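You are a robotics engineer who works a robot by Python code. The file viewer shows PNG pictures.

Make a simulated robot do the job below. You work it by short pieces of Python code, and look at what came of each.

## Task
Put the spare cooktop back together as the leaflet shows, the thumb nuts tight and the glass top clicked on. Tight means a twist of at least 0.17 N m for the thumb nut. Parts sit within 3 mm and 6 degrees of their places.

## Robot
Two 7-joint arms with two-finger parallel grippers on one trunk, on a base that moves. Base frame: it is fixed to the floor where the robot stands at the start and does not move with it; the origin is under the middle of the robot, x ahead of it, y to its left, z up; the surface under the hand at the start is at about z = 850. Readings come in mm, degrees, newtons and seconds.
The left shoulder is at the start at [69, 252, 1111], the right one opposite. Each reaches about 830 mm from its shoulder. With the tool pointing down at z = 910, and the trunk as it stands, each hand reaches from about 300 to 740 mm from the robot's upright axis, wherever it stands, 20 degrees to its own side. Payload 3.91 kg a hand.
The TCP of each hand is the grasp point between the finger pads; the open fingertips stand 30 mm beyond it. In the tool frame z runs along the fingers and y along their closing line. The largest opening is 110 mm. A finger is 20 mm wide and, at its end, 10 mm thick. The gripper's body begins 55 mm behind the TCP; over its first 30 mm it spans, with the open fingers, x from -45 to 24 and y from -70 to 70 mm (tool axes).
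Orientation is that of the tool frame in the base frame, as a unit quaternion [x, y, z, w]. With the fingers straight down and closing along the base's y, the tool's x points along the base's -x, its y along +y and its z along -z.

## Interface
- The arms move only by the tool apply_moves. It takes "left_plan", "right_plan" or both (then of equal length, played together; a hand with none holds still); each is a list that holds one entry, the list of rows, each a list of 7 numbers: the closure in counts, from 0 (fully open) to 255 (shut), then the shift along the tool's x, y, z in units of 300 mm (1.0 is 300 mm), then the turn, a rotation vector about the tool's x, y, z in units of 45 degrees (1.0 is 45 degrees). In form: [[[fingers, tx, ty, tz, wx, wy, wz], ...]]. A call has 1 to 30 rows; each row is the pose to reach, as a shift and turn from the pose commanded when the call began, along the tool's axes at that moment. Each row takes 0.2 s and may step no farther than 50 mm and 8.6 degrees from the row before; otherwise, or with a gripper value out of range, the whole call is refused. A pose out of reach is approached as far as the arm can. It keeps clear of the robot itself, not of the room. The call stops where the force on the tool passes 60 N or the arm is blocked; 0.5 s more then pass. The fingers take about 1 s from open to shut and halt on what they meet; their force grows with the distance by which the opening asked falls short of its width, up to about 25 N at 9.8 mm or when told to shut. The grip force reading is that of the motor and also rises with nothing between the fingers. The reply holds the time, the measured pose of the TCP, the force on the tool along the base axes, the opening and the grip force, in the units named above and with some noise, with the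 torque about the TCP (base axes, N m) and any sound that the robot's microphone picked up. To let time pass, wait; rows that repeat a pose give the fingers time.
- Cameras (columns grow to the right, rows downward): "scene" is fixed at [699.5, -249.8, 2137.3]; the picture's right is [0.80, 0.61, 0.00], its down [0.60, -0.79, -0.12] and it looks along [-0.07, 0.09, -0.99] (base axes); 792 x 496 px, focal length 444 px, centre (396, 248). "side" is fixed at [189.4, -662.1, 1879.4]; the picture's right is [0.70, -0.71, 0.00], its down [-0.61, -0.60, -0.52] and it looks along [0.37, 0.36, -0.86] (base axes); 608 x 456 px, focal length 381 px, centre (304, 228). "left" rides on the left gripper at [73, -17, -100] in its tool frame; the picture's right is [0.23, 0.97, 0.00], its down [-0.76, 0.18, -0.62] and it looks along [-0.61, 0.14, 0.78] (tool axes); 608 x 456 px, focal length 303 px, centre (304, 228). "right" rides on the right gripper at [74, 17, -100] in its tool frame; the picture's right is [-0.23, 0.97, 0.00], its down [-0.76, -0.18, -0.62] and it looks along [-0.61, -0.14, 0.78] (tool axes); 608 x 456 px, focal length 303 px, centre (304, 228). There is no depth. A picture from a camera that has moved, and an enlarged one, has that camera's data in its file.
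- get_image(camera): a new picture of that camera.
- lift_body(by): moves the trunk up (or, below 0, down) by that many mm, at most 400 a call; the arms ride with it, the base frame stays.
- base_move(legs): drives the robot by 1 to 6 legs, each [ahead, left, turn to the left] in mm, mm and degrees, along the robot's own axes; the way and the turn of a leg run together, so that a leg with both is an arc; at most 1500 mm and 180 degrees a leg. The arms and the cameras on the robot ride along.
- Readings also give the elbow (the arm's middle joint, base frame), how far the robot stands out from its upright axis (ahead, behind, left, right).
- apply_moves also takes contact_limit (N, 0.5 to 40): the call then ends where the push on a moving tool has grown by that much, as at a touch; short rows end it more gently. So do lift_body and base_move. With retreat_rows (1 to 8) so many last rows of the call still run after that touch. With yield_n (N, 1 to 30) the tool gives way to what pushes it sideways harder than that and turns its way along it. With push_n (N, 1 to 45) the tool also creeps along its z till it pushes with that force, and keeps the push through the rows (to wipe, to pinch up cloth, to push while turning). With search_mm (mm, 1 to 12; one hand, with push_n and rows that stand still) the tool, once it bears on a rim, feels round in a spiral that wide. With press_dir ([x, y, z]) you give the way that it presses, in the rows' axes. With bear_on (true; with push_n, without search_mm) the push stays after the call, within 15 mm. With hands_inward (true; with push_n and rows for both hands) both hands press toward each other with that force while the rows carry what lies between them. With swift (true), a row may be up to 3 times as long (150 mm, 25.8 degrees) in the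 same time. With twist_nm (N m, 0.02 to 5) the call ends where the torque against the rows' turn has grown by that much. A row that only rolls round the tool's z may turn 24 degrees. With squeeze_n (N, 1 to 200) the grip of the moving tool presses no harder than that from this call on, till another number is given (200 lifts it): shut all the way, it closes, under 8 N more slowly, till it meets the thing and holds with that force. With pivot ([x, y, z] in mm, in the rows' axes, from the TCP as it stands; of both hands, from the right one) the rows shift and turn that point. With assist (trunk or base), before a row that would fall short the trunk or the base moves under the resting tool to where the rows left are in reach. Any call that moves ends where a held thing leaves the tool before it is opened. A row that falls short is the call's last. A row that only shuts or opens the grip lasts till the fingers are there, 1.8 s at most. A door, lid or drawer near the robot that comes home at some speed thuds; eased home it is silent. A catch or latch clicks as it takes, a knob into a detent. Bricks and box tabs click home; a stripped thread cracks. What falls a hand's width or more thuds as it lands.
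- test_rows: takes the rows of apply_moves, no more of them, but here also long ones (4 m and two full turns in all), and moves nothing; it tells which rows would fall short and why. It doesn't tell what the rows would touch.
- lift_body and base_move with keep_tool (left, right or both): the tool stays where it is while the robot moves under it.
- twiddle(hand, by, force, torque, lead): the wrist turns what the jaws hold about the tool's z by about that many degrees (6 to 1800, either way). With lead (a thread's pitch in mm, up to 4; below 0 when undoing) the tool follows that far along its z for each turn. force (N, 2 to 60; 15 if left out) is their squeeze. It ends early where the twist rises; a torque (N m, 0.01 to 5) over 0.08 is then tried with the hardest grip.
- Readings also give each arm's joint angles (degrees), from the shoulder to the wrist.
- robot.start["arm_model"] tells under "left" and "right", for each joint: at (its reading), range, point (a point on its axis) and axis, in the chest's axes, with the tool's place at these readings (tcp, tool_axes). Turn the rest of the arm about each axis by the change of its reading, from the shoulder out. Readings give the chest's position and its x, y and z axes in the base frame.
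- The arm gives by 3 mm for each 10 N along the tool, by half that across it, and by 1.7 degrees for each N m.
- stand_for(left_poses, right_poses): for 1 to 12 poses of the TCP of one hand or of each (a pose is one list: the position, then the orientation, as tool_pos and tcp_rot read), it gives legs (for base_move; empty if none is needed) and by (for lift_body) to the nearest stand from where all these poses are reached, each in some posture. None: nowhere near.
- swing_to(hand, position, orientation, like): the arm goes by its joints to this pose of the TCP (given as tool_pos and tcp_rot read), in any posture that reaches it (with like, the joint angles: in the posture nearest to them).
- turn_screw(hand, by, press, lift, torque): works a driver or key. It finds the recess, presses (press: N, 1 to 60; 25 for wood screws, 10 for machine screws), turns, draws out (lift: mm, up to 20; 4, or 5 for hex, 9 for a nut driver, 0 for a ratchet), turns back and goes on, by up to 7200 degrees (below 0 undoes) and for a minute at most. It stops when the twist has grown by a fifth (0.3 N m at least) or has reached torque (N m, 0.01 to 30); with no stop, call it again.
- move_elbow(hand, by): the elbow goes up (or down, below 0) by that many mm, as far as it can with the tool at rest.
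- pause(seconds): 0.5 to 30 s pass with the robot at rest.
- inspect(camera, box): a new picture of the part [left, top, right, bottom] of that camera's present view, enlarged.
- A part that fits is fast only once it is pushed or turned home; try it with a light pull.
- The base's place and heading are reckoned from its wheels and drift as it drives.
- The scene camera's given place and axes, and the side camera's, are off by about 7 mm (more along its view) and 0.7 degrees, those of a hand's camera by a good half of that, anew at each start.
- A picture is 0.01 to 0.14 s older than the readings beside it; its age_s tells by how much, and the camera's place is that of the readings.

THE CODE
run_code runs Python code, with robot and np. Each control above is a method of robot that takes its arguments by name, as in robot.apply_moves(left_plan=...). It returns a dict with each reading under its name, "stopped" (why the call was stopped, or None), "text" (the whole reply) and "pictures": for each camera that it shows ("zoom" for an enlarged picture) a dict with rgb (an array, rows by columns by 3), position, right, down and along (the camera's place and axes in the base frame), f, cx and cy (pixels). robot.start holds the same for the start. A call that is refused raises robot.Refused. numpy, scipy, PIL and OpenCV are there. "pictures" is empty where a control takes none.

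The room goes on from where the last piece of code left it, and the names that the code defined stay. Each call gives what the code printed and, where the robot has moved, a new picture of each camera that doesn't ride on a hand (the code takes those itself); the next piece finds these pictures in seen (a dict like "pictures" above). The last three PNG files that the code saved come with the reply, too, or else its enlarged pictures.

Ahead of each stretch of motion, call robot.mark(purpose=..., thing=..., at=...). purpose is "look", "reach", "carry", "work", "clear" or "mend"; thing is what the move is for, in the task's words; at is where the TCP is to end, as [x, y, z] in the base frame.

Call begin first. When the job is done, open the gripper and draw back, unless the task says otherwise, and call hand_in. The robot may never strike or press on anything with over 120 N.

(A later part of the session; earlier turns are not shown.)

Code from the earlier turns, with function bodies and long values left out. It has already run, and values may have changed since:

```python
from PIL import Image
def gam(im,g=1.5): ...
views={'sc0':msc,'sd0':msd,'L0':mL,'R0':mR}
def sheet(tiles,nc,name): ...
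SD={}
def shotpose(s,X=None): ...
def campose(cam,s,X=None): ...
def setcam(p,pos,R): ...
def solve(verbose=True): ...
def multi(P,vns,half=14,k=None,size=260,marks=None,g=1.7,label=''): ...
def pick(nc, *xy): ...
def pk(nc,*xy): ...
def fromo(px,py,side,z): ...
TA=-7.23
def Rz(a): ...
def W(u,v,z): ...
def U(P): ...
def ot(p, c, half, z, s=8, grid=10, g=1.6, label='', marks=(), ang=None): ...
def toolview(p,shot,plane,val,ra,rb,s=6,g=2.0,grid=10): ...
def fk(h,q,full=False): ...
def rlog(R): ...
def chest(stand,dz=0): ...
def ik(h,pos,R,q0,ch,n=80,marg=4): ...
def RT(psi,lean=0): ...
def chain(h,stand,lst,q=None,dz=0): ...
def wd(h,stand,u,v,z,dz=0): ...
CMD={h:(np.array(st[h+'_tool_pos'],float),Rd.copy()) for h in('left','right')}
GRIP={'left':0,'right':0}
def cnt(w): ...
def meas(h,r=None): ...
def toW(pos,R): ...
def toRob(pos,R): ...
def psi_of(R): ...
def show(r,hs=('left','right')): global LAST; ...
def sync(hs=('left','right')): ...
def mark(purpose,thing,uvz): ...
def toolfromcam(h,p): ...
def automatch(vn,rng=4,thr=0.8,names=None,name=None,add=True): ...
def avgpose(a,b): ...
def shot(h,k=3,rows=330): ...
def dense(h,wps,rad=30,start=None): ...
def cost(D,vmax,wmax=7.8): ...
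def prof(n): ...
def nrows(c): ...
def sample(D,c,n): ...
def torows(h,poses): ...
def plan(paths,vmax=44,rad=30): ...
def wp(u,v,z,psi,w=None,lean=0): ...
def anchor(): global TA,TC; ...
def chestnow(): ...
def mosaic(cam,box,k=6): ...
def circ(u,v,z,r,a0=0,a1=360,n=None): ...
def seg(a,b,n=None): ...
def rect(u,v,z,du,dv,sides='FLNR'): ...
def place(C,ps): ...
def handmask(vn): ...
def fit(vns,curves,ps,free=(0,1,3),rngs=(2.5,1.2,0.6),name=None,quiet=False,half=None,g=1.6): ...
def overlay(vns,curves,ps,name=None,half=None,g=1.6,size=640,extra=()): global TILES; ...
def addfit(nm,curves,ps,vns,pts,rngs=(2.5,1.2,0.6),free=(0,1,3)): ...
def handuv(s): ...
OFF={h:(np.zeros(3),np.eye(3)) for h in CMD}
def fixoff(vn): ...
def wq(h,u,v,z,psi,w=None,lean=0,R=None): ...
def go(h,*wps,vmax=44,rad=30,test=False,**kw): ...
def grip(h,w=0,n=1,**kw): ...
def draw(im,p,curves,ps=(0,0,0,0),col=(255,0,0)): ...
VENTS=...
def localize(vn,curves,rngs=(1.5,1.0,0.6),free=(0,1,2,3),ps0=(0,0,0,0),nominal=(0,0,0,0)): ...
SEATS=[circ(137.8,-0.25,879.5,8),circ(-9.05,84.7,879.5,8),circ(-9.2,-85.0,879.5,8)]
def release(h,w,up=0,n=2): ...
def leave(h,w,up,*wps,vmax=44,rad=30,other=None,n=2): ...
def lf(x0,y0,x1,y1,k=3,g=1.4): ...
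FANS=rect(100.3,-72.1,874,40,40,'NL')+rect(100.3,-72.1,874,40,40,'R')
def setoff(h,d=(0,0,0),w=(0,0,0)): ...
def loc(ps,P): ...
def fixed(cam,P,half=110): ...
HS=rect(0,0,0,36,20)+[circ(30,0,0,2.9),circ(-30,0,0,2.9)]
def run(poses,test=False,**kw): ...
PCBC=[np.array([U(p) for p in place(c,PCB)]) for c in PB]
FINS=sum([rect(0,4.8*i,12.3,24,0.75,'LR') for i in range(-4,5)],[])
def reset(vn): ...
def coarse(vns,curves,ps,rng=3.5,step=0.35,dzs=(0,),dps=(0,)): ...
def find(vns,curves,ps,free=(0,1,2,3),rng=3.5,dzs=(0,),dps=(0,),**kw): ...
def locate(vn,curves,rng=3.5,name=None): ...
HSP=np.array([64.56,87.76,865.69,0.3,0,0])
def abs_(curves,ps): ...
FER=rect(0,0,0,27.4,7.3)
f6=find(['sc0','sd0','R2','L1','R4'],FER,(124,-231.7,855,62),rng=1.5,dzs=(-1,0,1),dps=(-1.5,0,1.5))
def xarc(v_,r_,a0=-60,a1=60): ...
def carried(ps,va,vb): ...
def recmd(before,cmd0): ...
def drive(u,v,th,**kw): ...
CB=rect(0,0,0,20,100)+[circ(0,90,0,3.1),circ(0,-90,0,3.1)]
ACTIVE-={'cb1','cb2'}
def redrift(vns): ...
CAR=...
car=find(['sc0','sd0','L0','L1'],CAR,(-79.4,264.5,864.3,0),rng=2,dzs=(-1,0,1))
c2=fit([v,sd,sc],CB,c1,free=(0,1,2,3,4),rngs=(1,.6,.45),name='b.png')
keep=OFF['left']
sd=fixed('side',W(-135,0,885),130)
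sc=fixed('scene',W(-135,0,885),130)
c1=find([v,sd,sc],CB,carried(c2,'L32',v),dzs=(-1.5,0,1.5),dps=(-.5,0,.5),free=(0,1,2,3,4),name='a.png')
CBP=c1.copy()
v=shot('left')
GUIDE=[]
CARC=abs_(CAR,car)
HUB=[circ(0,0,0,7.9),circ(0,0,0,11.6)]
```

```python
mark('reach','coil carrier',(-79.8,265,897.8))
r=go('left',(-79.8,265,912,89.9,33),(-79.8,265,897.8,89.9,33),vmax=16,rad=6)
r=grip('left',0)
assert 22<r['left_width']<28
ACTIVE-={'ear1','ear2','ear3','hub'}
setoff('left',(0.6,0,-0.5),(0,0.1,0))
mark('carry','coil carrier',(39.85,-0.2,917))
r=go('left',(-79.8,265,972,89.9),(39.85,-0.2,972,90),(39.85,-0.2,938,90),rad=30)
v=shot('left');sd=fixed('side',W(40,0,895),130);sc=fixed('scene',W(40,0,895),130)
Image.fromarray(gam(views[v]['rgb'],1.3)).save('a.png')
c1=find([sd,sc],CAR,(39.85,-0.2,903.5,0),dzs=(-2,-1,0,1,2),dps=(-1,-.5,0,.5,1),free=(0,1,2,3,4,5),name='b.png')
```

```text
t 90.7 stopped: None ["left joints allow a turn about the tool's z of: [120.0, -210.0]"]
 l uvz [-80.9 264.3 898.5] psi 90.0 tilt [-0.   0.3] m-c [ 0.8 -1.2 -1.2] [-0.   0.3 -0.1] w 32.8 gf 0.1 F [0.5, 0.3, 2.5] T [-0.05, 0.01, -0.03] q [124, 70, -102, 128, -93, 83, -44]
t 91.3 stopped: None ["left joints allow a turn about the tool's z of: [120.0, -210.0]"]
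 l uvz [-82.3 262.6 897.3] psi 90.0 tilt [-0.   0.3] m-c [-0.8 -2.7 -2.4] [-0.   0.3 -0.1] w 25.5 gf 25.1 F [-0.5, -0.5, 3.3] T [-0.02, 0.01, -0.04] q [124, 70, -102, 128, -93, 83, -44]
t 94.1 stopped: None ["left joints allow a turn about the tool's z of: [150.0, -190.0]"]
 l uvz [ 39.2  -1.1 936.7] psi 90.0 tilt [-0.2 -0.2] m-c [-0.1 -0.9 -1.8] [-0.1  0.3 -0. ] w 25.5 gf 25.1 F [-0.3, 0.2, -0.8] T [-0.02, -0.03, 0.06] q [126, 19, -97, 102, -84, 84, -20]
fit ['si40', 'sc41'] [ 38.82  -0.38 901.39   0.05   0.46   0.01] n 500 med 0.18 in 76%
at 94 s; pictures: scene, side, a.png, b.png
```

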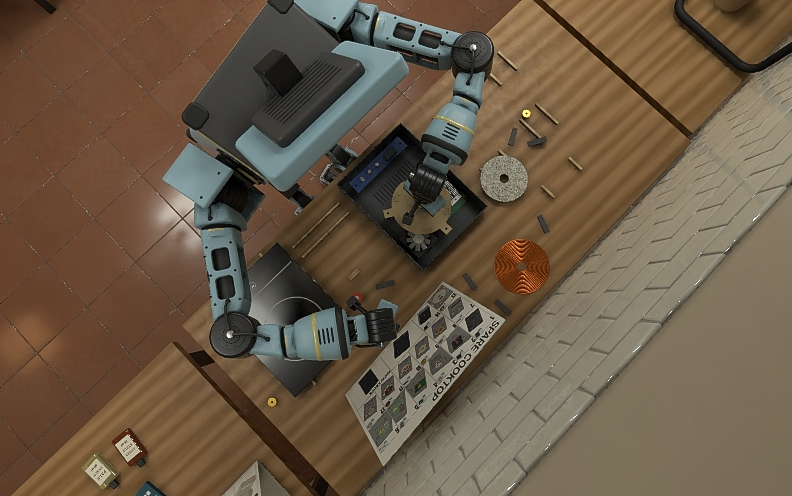

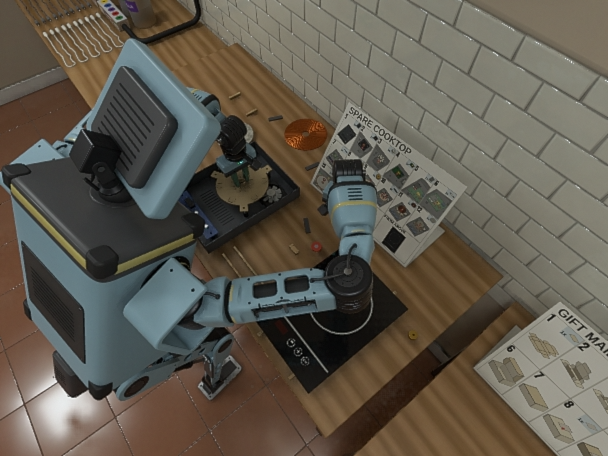

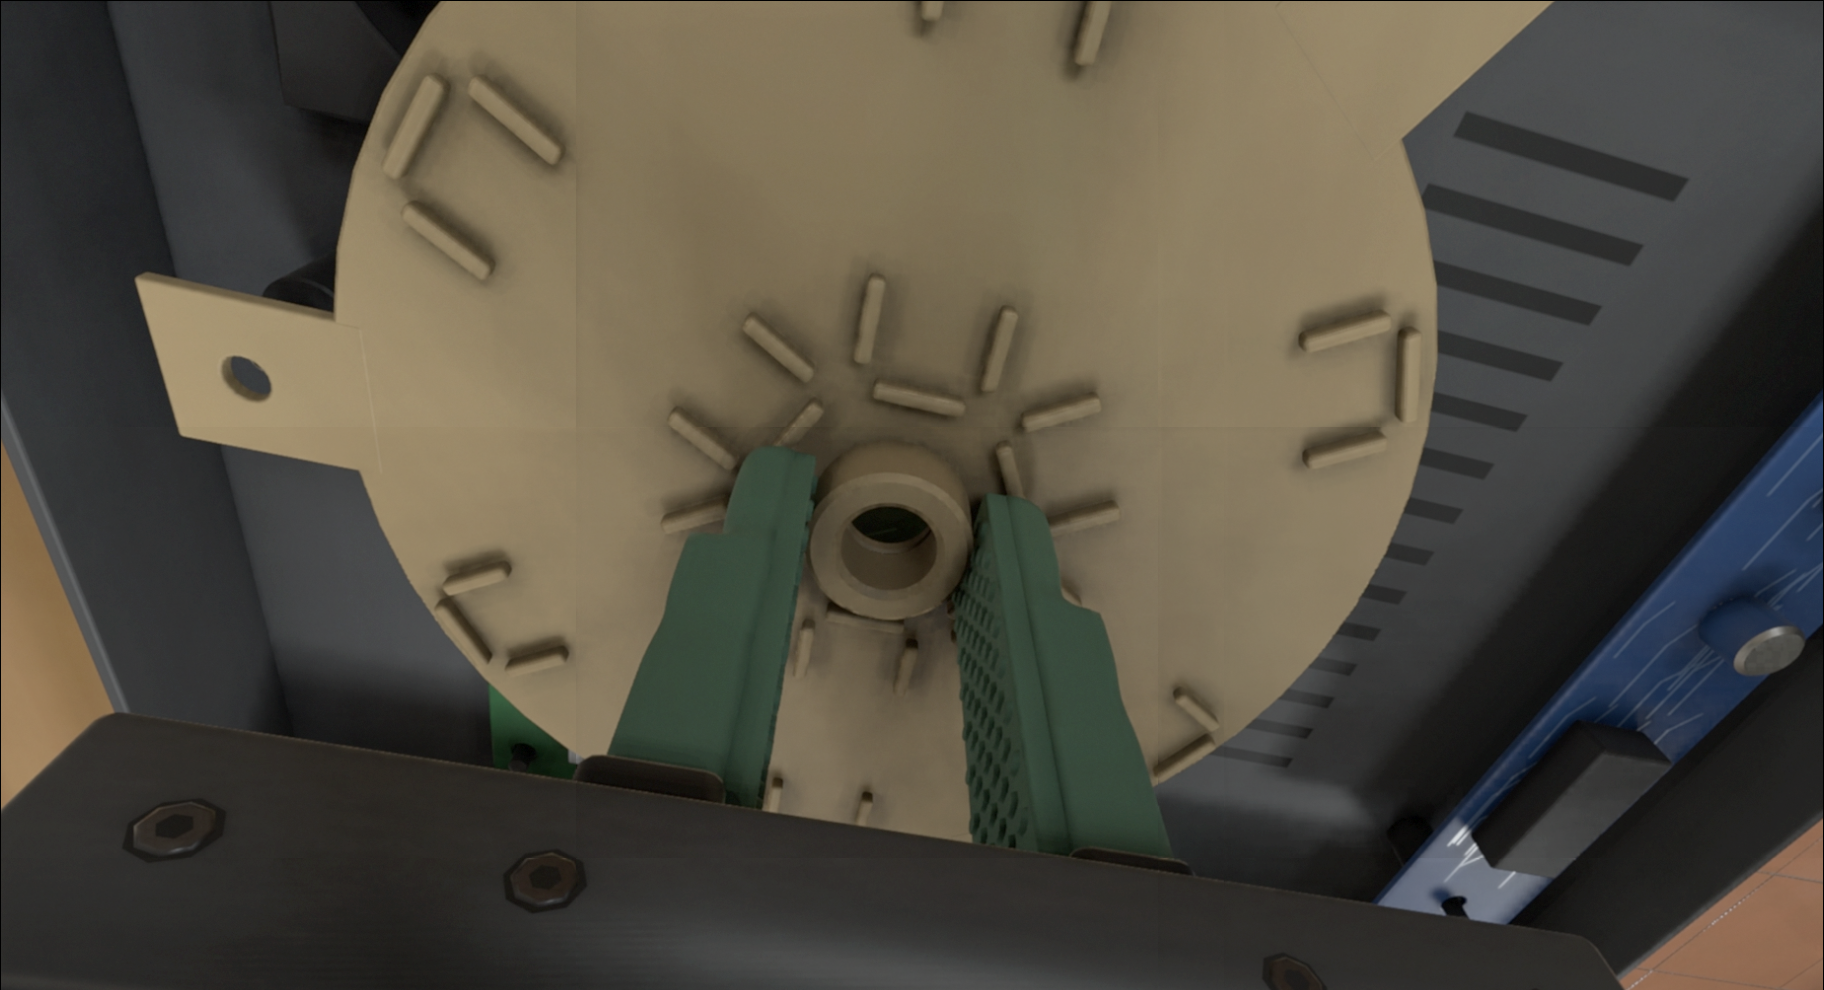

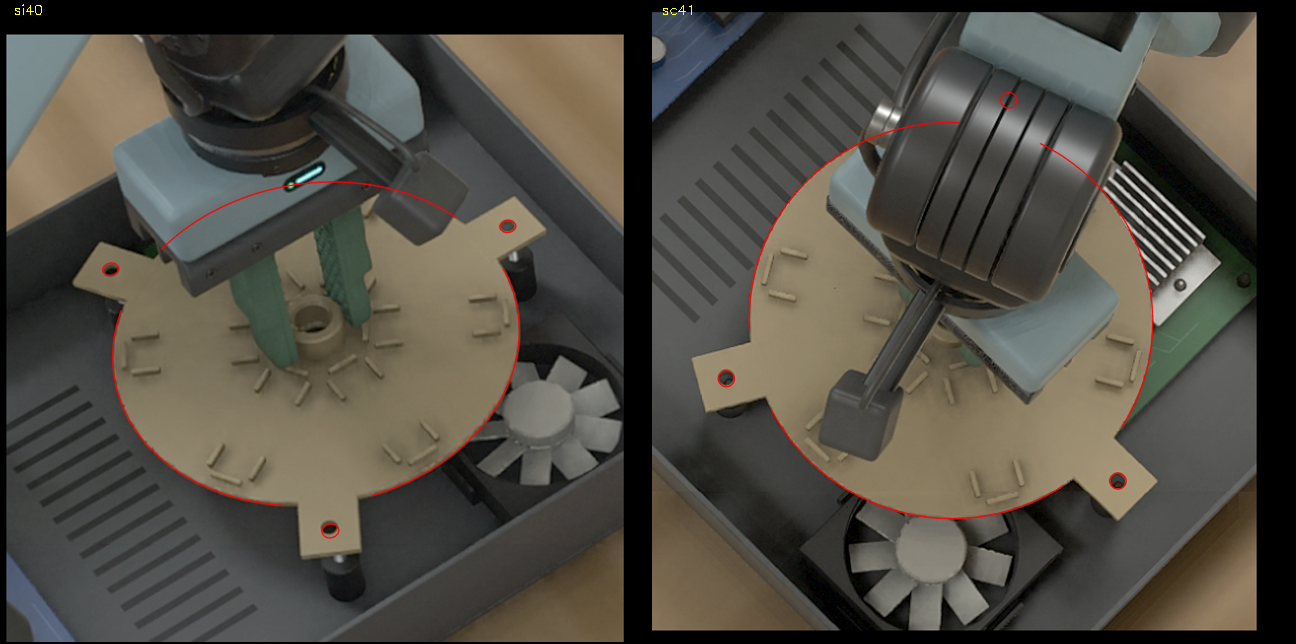

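```python
locate(v,VENTS+abs_(CB,CBP)+PCBC[:1])
c2=fit([v,sd,sc],CAR,c1,free=(0,1,2,3,4,5),rngs=(1,.6,.45))
for P in place(np.array([[98,0,0],[-49,84.87,0],[-49,-84.87,0.]]),c2): print('hole',U(P).round(2))
hp,hpsi,_=handuv(v);tg=hp+[39.85-c2[0],-0.18-c2[1],882.6-c2[2]];tpsi=hpsi-0.04-c2[3];print(tg,tpsi)
assert np.abs(tg-hp)[:2].max()<2
mark('carry','coil carrier',tg)
r=go('left',(tg[0],tg[1],hp[2]-1.5,tpsi),(tg[0],tg[1],tg[2]-4,tpsi),vmax=4,rad=1,contact_limit=8)
v=shot('left');sd=fixed('side',W(40,0,885),130);sc=fixed('scene',W(40,0,885),130)
c1=find([sd,sc],CAR,(39.85,-0.2,883,0),dzs=(-1,0,1),free=(0,1,2,3,4,5),name='b.png')
```

```text
fit ['L39'] [ 0.54 -1.61  0.34  0.33  0.    0.  ] n 581 med 0.12 in 93%
hand left (array([ 39.08,  -0.11, 936.47]), np.float64(89.68), array([-0.11, -0.16])) off [-0.17  0.09 -2.03] [-0.16  0.21 -0.32]
fit ['L39', 'si40', 'sc41'] [ 38.81  -0.46 901.16  -0.2   -0.15   0.08] n 602 med 0.20 in 75%
hole [136.81  -0.8  901.02]
hole [ -9.89  84.59 901.  ]
hole [-10.49 -85.15 901.44]
[ 40.12332553   0.16564133 917.91399904] 89.84377952616995
t 96.7 stopped: stopped in row 8 (left hand): the force on the tool changed by as much as was asked; the commanded pose now lies on the row's line, as far along as the tool got ["left joints allow a turn about the tool's z of: [150.0, -190.0]", "stopped in row 8 (left hand): the force on the tool changed by as much as was asked; the commanded pose now lies on the row's line, as far along as the tool got"]
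 l uvz [ 41.1  -1.8 917. ] psi 90.0 tilt [-0.2 -0.2] m-c [ 0.6 -1.9  1.1] [-0.3  0.4 -0.2] w 25.5 gf 24.6 F [0.0, 0.5, 0.4] T [-0.06, 0.1, -0.04] q [124, 19, -98, 102, -86, 83, -20]
fit ['si43', 'sc44'] [ 41.25  -0.41 882.3   -0.08   0.49  -0.26] n 515 med 0.20 in 72%
at 97 s; pictures: scene, side, b.png
```

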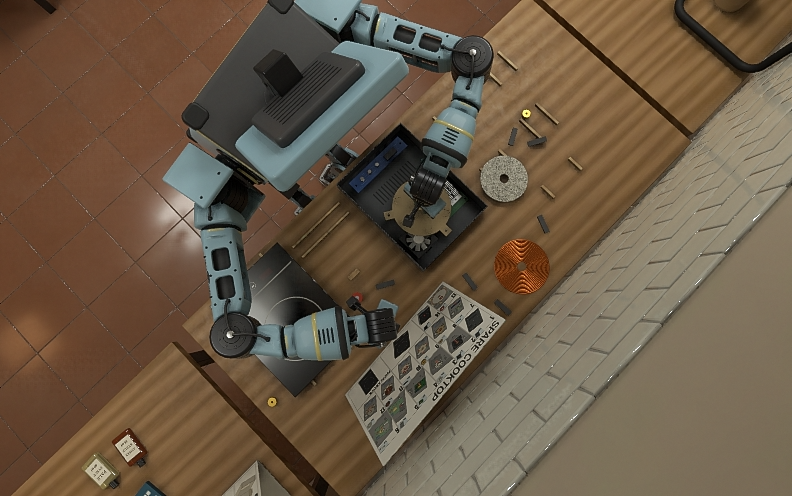

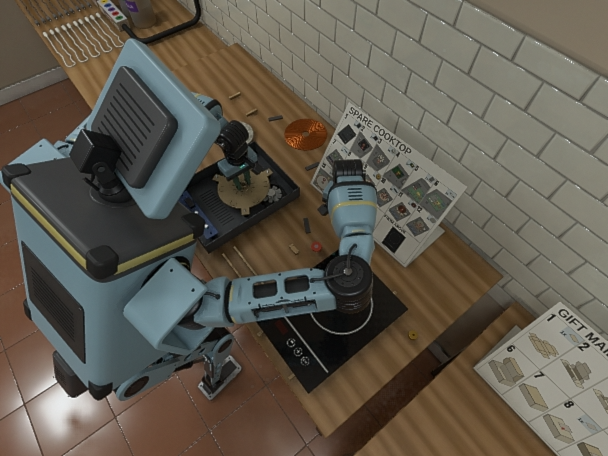

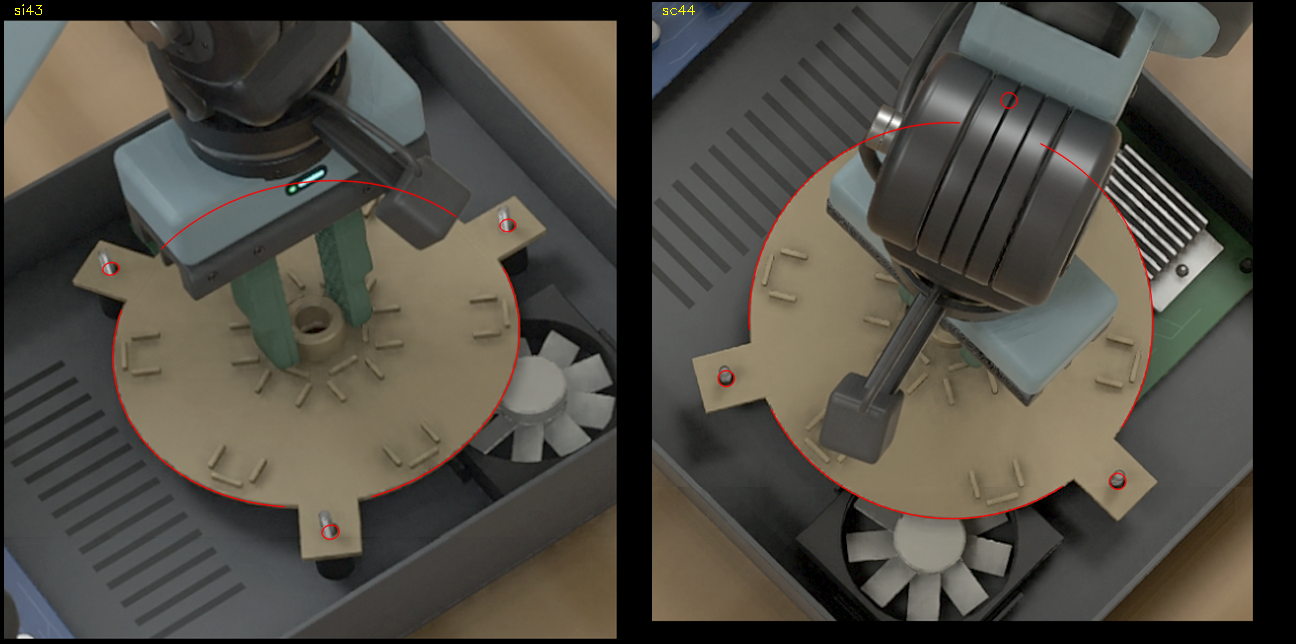

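```python
p,R=CMD['left'];CMD0=(p,R)
mark('reach','thumb nut',(190.9,-326,883))
pre=[(p+Rz(TA)@np.array([-1.3,0.1,0.3]),R,255)]*2+[(p+Rz(TA)@np.array([-1.3,0.1,0.6]),R,cnt(33))]*2
setoff('left',(0.6,0,-1.0),(0,0.1,0));setoff('right',(1.0,0.8,-0.5),(0,0.1,0.1))
CMD['left']=pre[-1][:2];GRIP['left']=cnt(33)
P=plan({'left':[wq('left',*x) for x in[(39.9,0,968,90,33),(61.8,429.3,968,90,33),(61.8,429.3,925,90,33)]],'right':[wq('right',*x) for x in[(190.9,-326,915,20,33),(190.9,-326,883.5,20,33)]]},rad=25)
CMD['left']=CMD0;GRIP['left']=255
r=run({'left':pre+P['left'],'right':[(*CMD['right'],GRIP['right'])]*4+P['right']})
sd=fixed('side',W(40,0,885),130);sc=fixed('scene',W(40,0,885),130)
CARP=find([sd,sc],CAR,(40.5,-0.3,882.4,0),dzs=(-1,0,1),free=(0,1,2,3,4,5),name='b.png')
v=shot('right');locate(v,abs_(FER,f6)+abs_([circ(0,0,0,3)],(190.9,-326,862.3,0)),rng=3,name='a.png')
NUTC=[circ(0,0,0,2.7)]
n1=find(v,[circ(0,0,0,11.7)],(190.9,-326,862.3,0),free=(0,1),rng=1.5,name='c.png',g=1)
```

```text
t 101.0 stopped: None ["left joints allow a turn about the tool's z of: [80.0, -250.0]", "right joints allow a turn about the tool's z of: [140.0, -200.0]"]
 l uvz [ 63.1 427.6 925.2] psi 90.0 tilt [-0.1 -0.3] m-c [ 1.7 -2.  -0.8] [-0.3  0.3 -0. ] w 33.2 gf 0.1 F [0.3, -0.7, -0.1] T [-0.01, 0.04, -0.02] q [123, 58, -97, 77, -87, 87, -83]
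 r uvz [ 192.3 -325.5  884.3] psi 19.9 tilt [ 0.2 -0.2] m-c [2.6 1.  0.3] [-0.2 -0.  -0. ] w 33.4 gf 0.1 F [0.2, -0.2, -0.1] T [0.0, 0.0, 0.0] q [123, 51, -104, 93, 92, -80, 33]
fit ['si45', 'sc46'] [ 40.64   0.12 882.12  -0.13   0.07  -0.13] n 542 med 0.17 in 78%
fit ['R47'] [-0.5  -0.94  0.05  0.14  0.    0.  ] n 71 med 0.09 in 100%
hand right (array([ 191.89, -325.93,  883.26]), np.float64(19.78), array([ 0.13, -0.19])) off [ 1.99  0.87 -0.74] [-0.19 -0.03 -0.12]
fit ['R47'] [ 191.19 -326.67  862.3     0.      0.      0.  ] n 28 med 0.17 in 86%
at 101 s; pictures: scene, side, b.png, a.png, c.png
```

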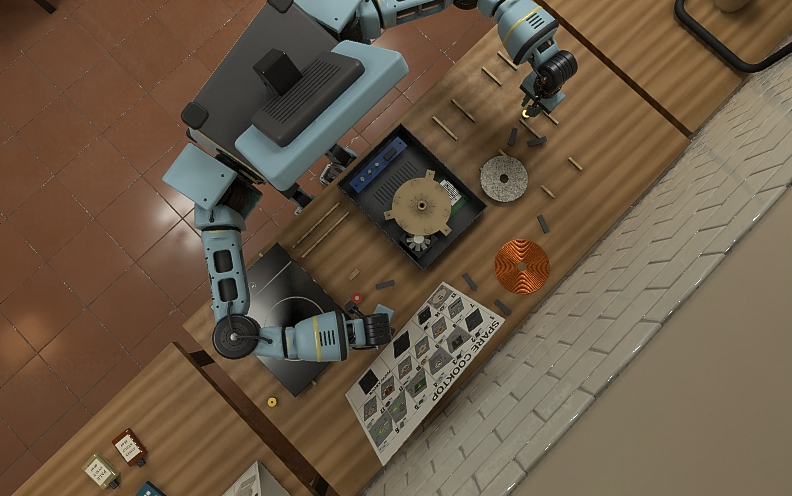

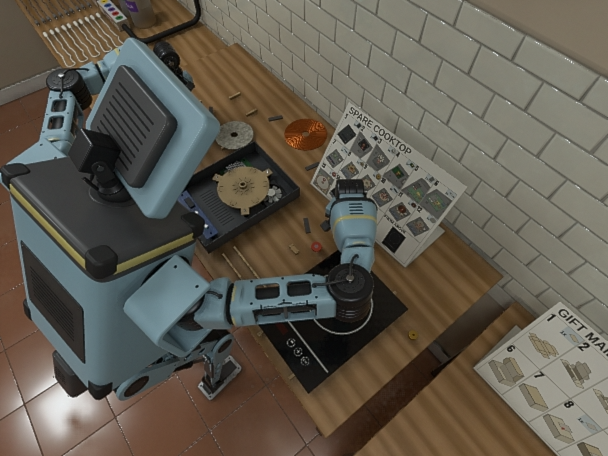

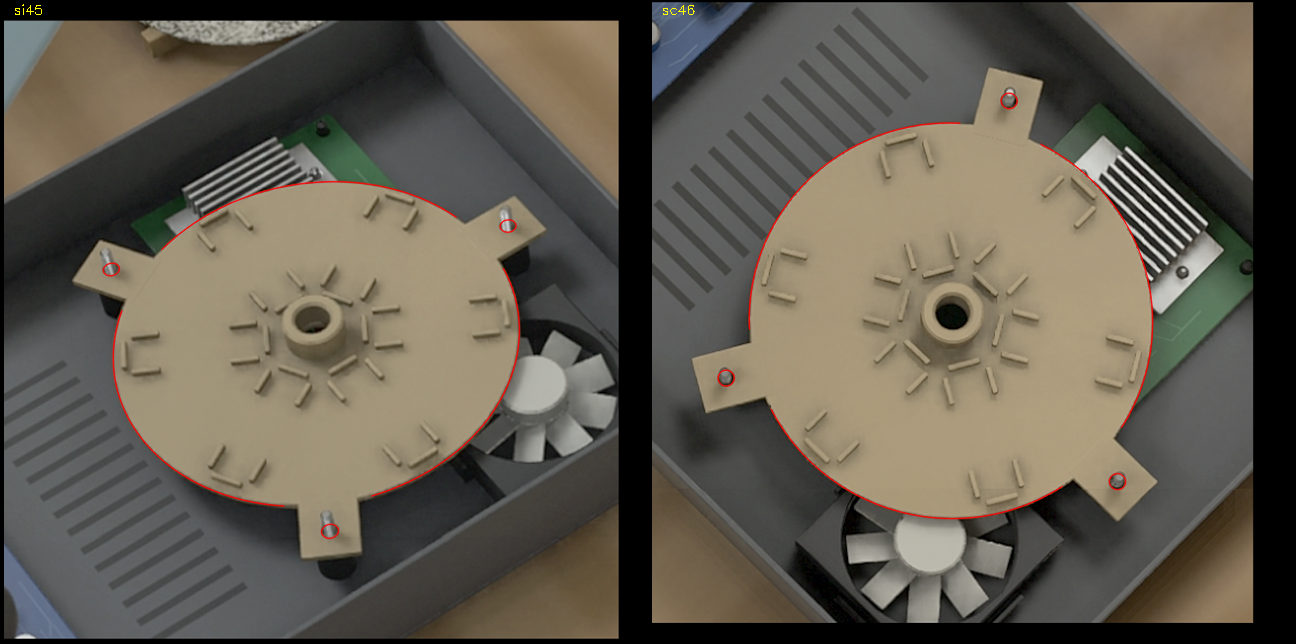

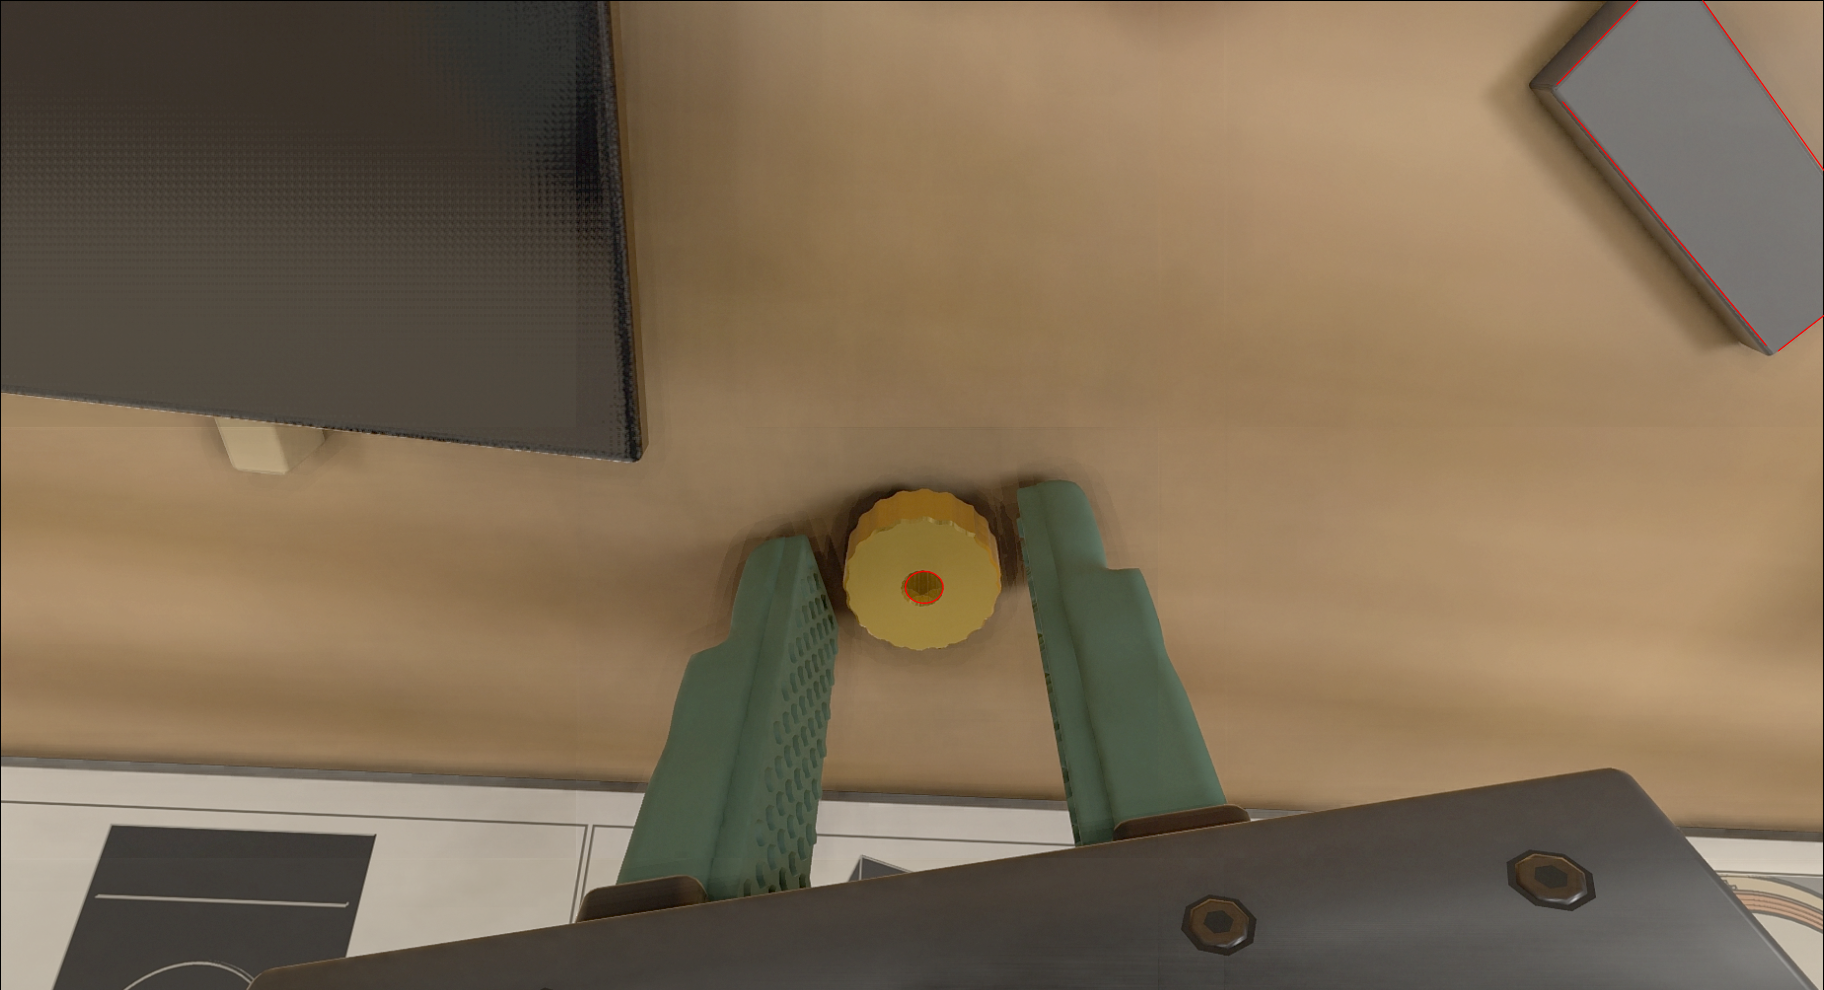

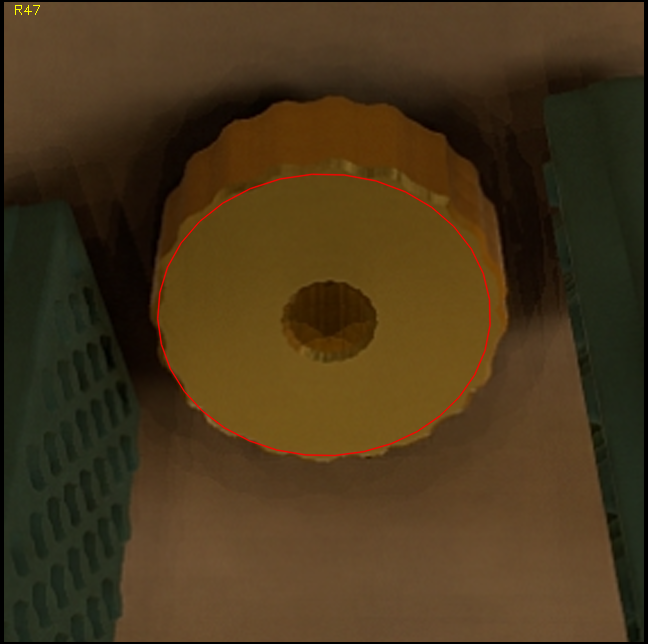

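```python
NH=[circ(0,0,0,3.35)]
n1=find(v,NH,(191.3,-326.2,862.3,0),free=(0,1),rng=1)
r=grip('right',0,squeeze_n=200)
assert 21<r['right_width']<26
v0=shot('right');SD[v0.lower()]=np.zeros(6)
def inhand(vn,curves,zt,xy=(0,0),free=(0,1),rng=2.5,name=None,psi=0,dps=(0,),dzs=(0,)):
    p,R=shotpose(vn.lower());c=U(p+R@np.array([xy[0],xy[1],zt]));ps=find(vn,curves,(*c,psi),free=free,rng=rng,name=name,g=1.2,dps=dps,dzs=dzs)
    t=(W(*ps[:3])-p)@R;print('in tool',t.round(2));return ps,t
_,tn=inhand(v0,NH,883.26-862.3)
ACTIVE-={'nutR1'}
setoff('right',(0.8,0.3,-0.5),(0,0.1,0.1))
mark('carry','thumb nut',(137.8,-0.25,925))
r=go('right',(191.5,-326,965,20),(137.8,-0.25,968,20),(137.8,-0.25,935,20),rad=30)
v=shot('right');CARC=abs_(CAR,CARP);GUIDEC=abs_(GUIDE,CARP)
locate(v,CARC+GUIDEC+FANS,name='a.png')
nn,tn=inhand(v,NH,tn[2],name='b.png')
```

```text
fit ['R47'] [ 191.18 -326.3   862.3     0.      0.      0.  ] n 24 med 0.03 in 100%
t 101.5 stopped: None ["right joints allow a turn about the tool's z of: [140.0, -200.0]"]
 r uvz [ 192.2 -325.5  884.2] psi 19.9 tilt [ 0.2 -0.2] m-c [2.5 1.  0.2] [-0.2 -0.  -0. ] w 23.9 gf 25.0 F [-0.7, 0.0, -1.1] T [-0.01, -0.02, 0.0] q [123, 51, -104, 93, 92, -80, 33]
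fit ['R48'] [ 191.57 -326.98  862.24    0.      0.      0.  ] n 24 med 0.04 in 100%
in tool [ 0.74 -0.27 20.96]
t 104.3 stopped: None ["right joints allow a turn about the tool's z of: [120.0, -220.0]"]
 r uvz [136.9  -2.  933. ] psi 19.9 tilt [ 0.2 -0.2] m-c [-0.2 -1.4 -2.5] [-0.2 -0.  -0. ] w 23.8 gf 24.9 F [-0.5, 0.1, -1.0] T [-0.02, 0.02, -0.01] q [124, 5, -98, 71, 98, -85, 57]
fit ['R49'] [-0.06 -1.83  0.31 -0.14  0.    0.  ] n 231 med 0.07 in 93%
hand right (array([136.86,   0.46, 932.9 ]), np.float64(20.04), array([ 0.14, -0.17])) off [-0.14  1.01 -2.6 ] [-0.17 -0.04  0.14]
fit ['R49'] [136.34  -0.12 911.94   0.     0.     0.  ] n 24 med 0.04 in 100%
in tool [ 0.71 -0.29 20.96]
at 104 s; pictures: scene, side, a.png, b.png
```

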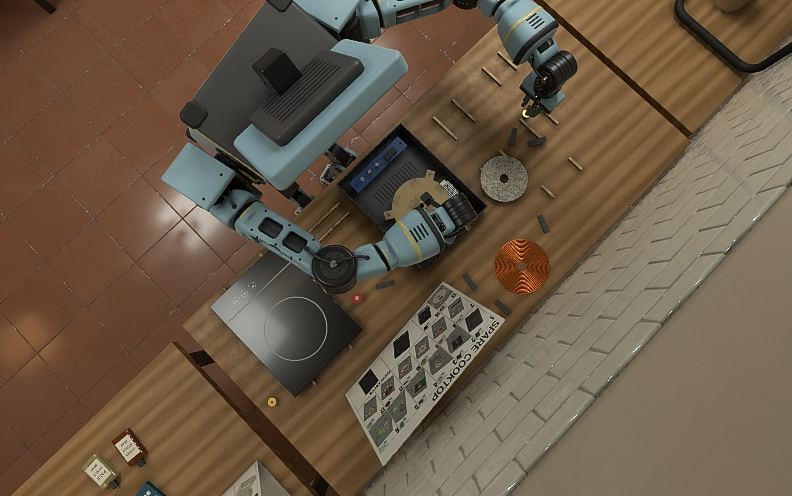

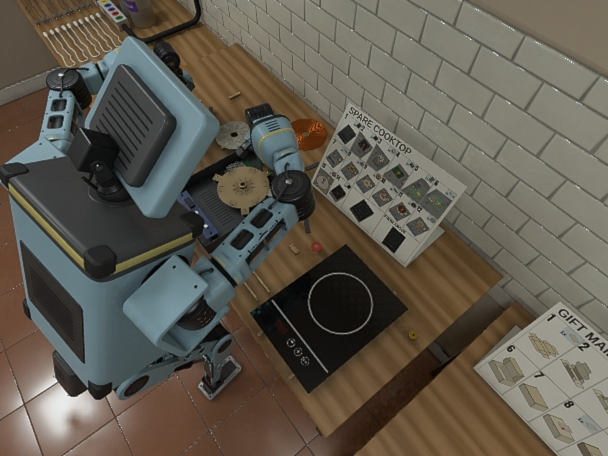

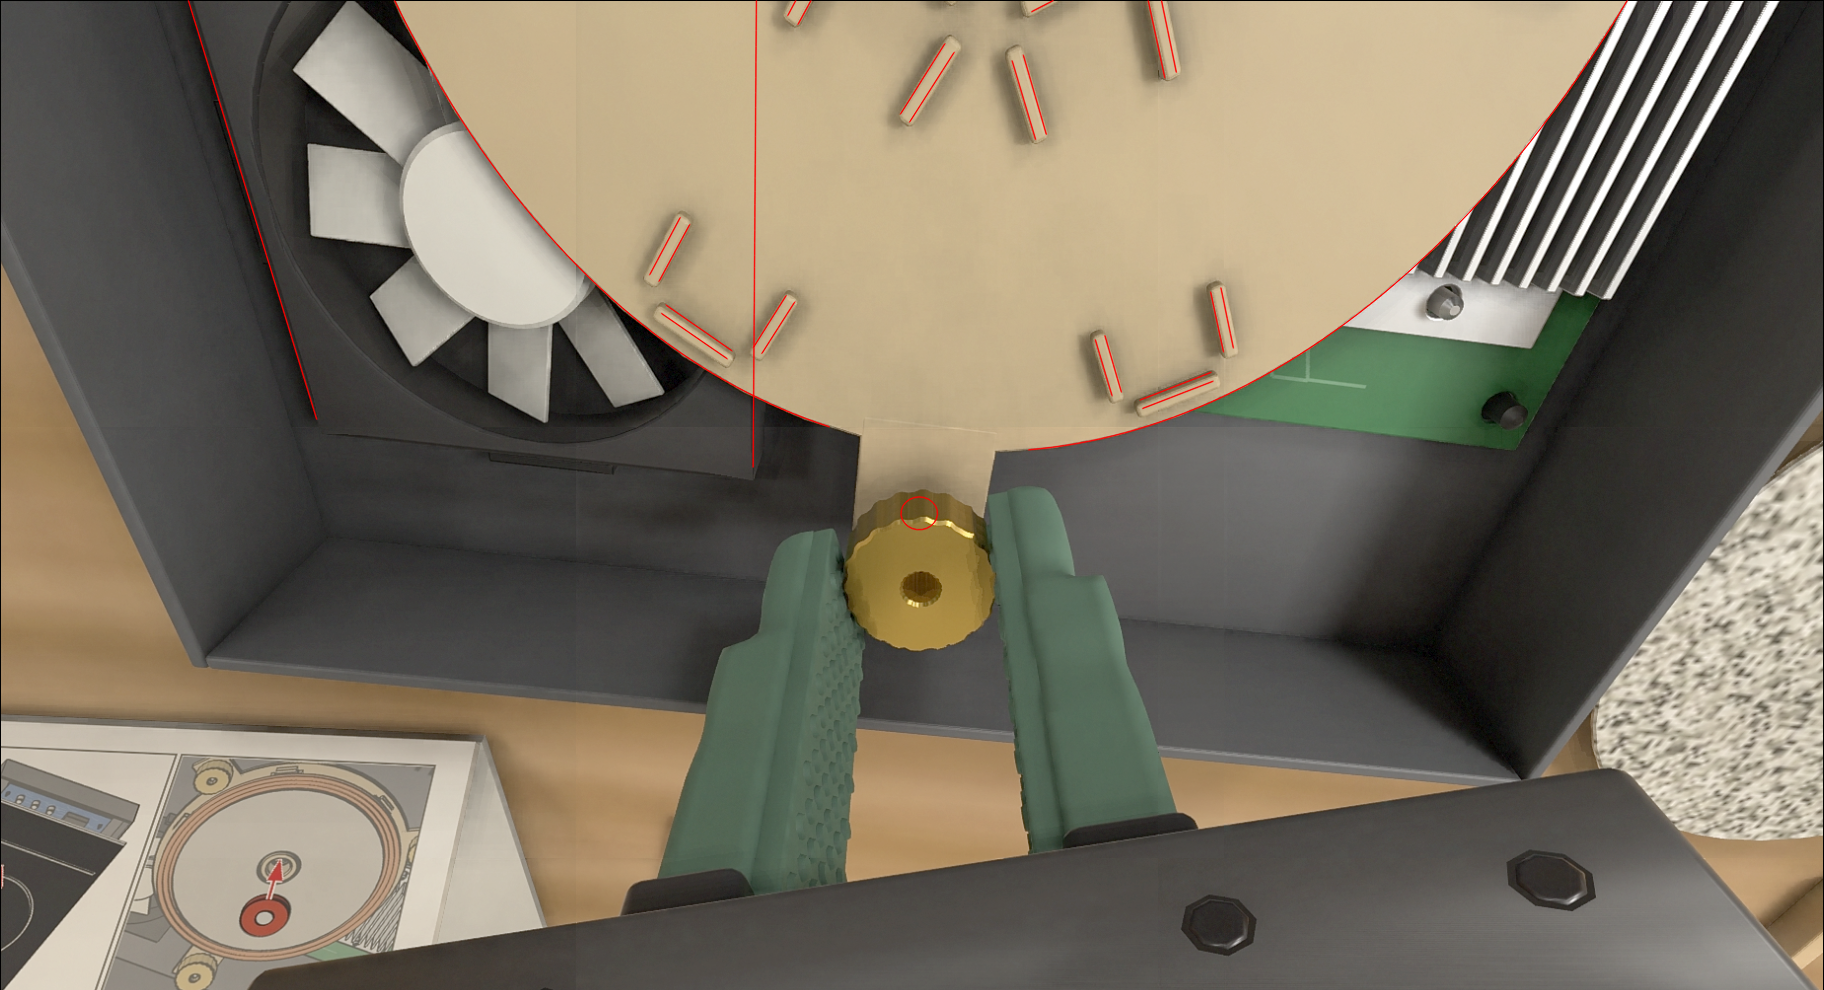

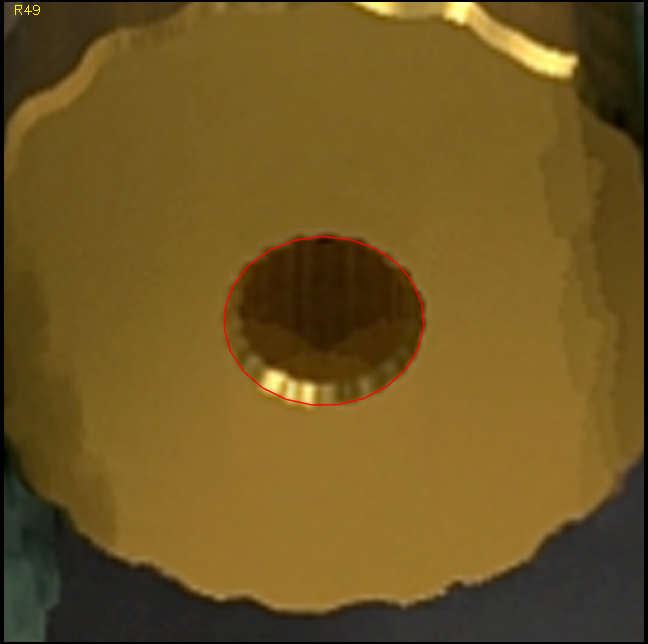

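```python
hp,hpsi,_=handuv(v);tg=hp+[137.8-nn[0],-0.25-nn[1],0];print(tg)
mark('carry','thumb nut',(tg[0],tg[1],926))
r=go('right',(tg[0],tg[1],931.5,20),(tg[0],tg[1],913,20),vmax=2.5,rad=1,contact_limit=4)
v=shot('right');locate(v,CARC+GUIDEC+FANS[2:])
nn,tn=inhand(v,NH,tn[2])
sd=fixed('side',W(138,0,895),40);sheet(multi(W(137.8,-0.25,895),[sd,v],half=28,size=600),2,'a.png')
```

```text
[138.31794238   0.32972518 932.9       ]
t 106.5 stopped: stopped in row 9 (right hand): the force on the tool changed by as much as was asked; the commanded pose now lies on the row's line, as far along as the tool got ["right joints allow a turn about the tool's z of: [120.0, -220.0]", "stopped in row 9 (right hand): the force on the tool changed by as much as was asked; the commanded pose now lies on the row's line, as far along as the tool got"]
 r uvz [140.1  -0.7 919.7] psi 20.0 tilt [-0.1  0.1] m-c [ 1.6 -0.2  4.1] [-0.1  0.1  0.1] w 23.8 gf 25.5 F [-0.2, -0.8, 0.8] T [-0.04, 0.04, 0.04] q [122, 5, -98, 70, 97, -84, 56]
fit ['R50'] [-0.22 -1.07 -0.44  0.1   0.    0.  ] n 198 med 0.06 in 93%
hand right (array([140.16,   0.13, 919.8 ]), np.float64(19.91), array([-0.26,  0.07])) off [1.7  0.81 0.1 ] [-0.1   0.22  0.04]
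fit ['R50'] [139.3   -0.4  898.84   0.     0.     0.  ] n 24 med 0.05 in 100%
in tool [ 0.91 -0.26 20.96]
at 107 s; pictures: scene, side, a.png
```

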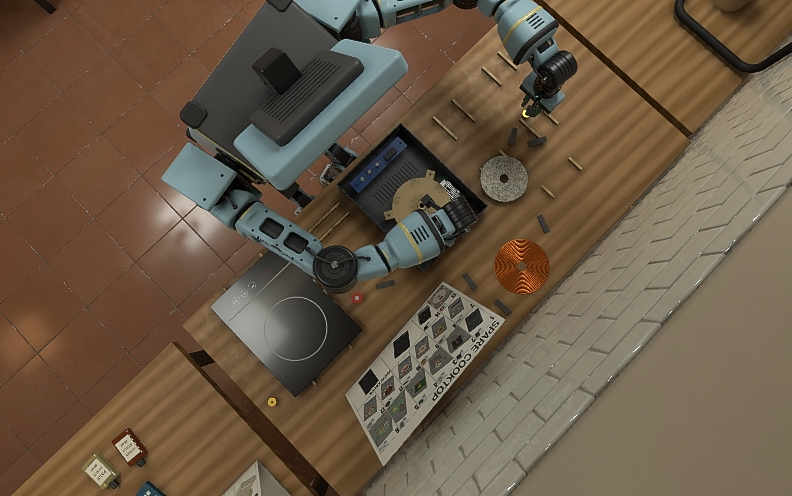

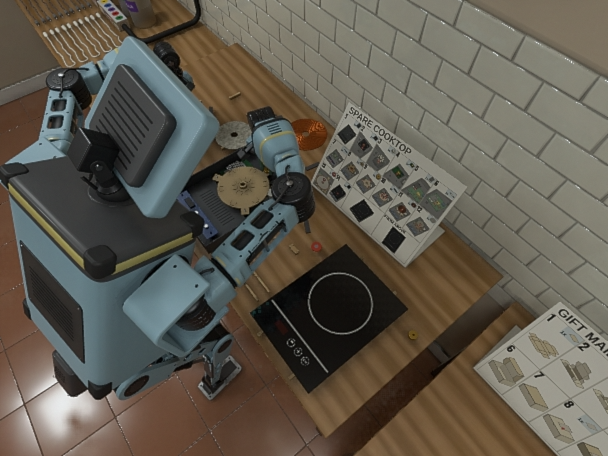

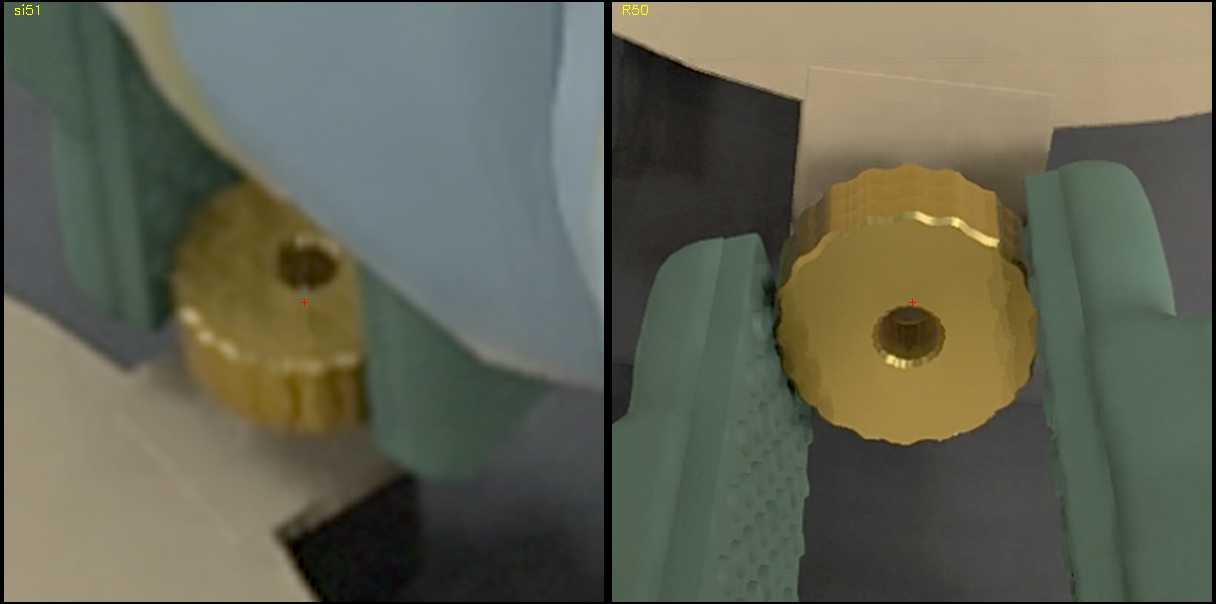

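```python
P,e=pk(2,(307,264),(909,336));print(U(P).round(2),e)
sc=fixed('scene',W(40,0,885),140);sd2=fixed('side',W(40,0,885),140)
c_=find([sd2,sc],CAR,CARP,rng=1,free=(0,1,2,3))
print(find([sd2,sc],VENTS,(0,0,0,0),rng=1,free=(0,1,3)).round(2))
RIMC=rect(0,0,902.4,174.6,129.4)
Image.fromarray(draw(gam(views[v]['rgb'],1.6).copy(),views[v],CARC+GUIDEC+FANS+RIMC+PCBC+abs_(FINS+HS,HSP))).save('a.png')
```

```text
[135.44  -1.69 900.36] [5.19 5.19]
fit ['si53', 'sc52'] [ 40.9    0.24 882.09  -0.1    0.07  -0.13] n 502 med 0.22 in 70%
fit ['si53', 'sc52'] [ 0.55  0.04  0.   -0.02  0.    0.  ] n 1417 med 0.14 in 93%
[ 0.55  0.04  0.   -0.02  0.    0.  ]
at 107 s; pictures: a.png
```

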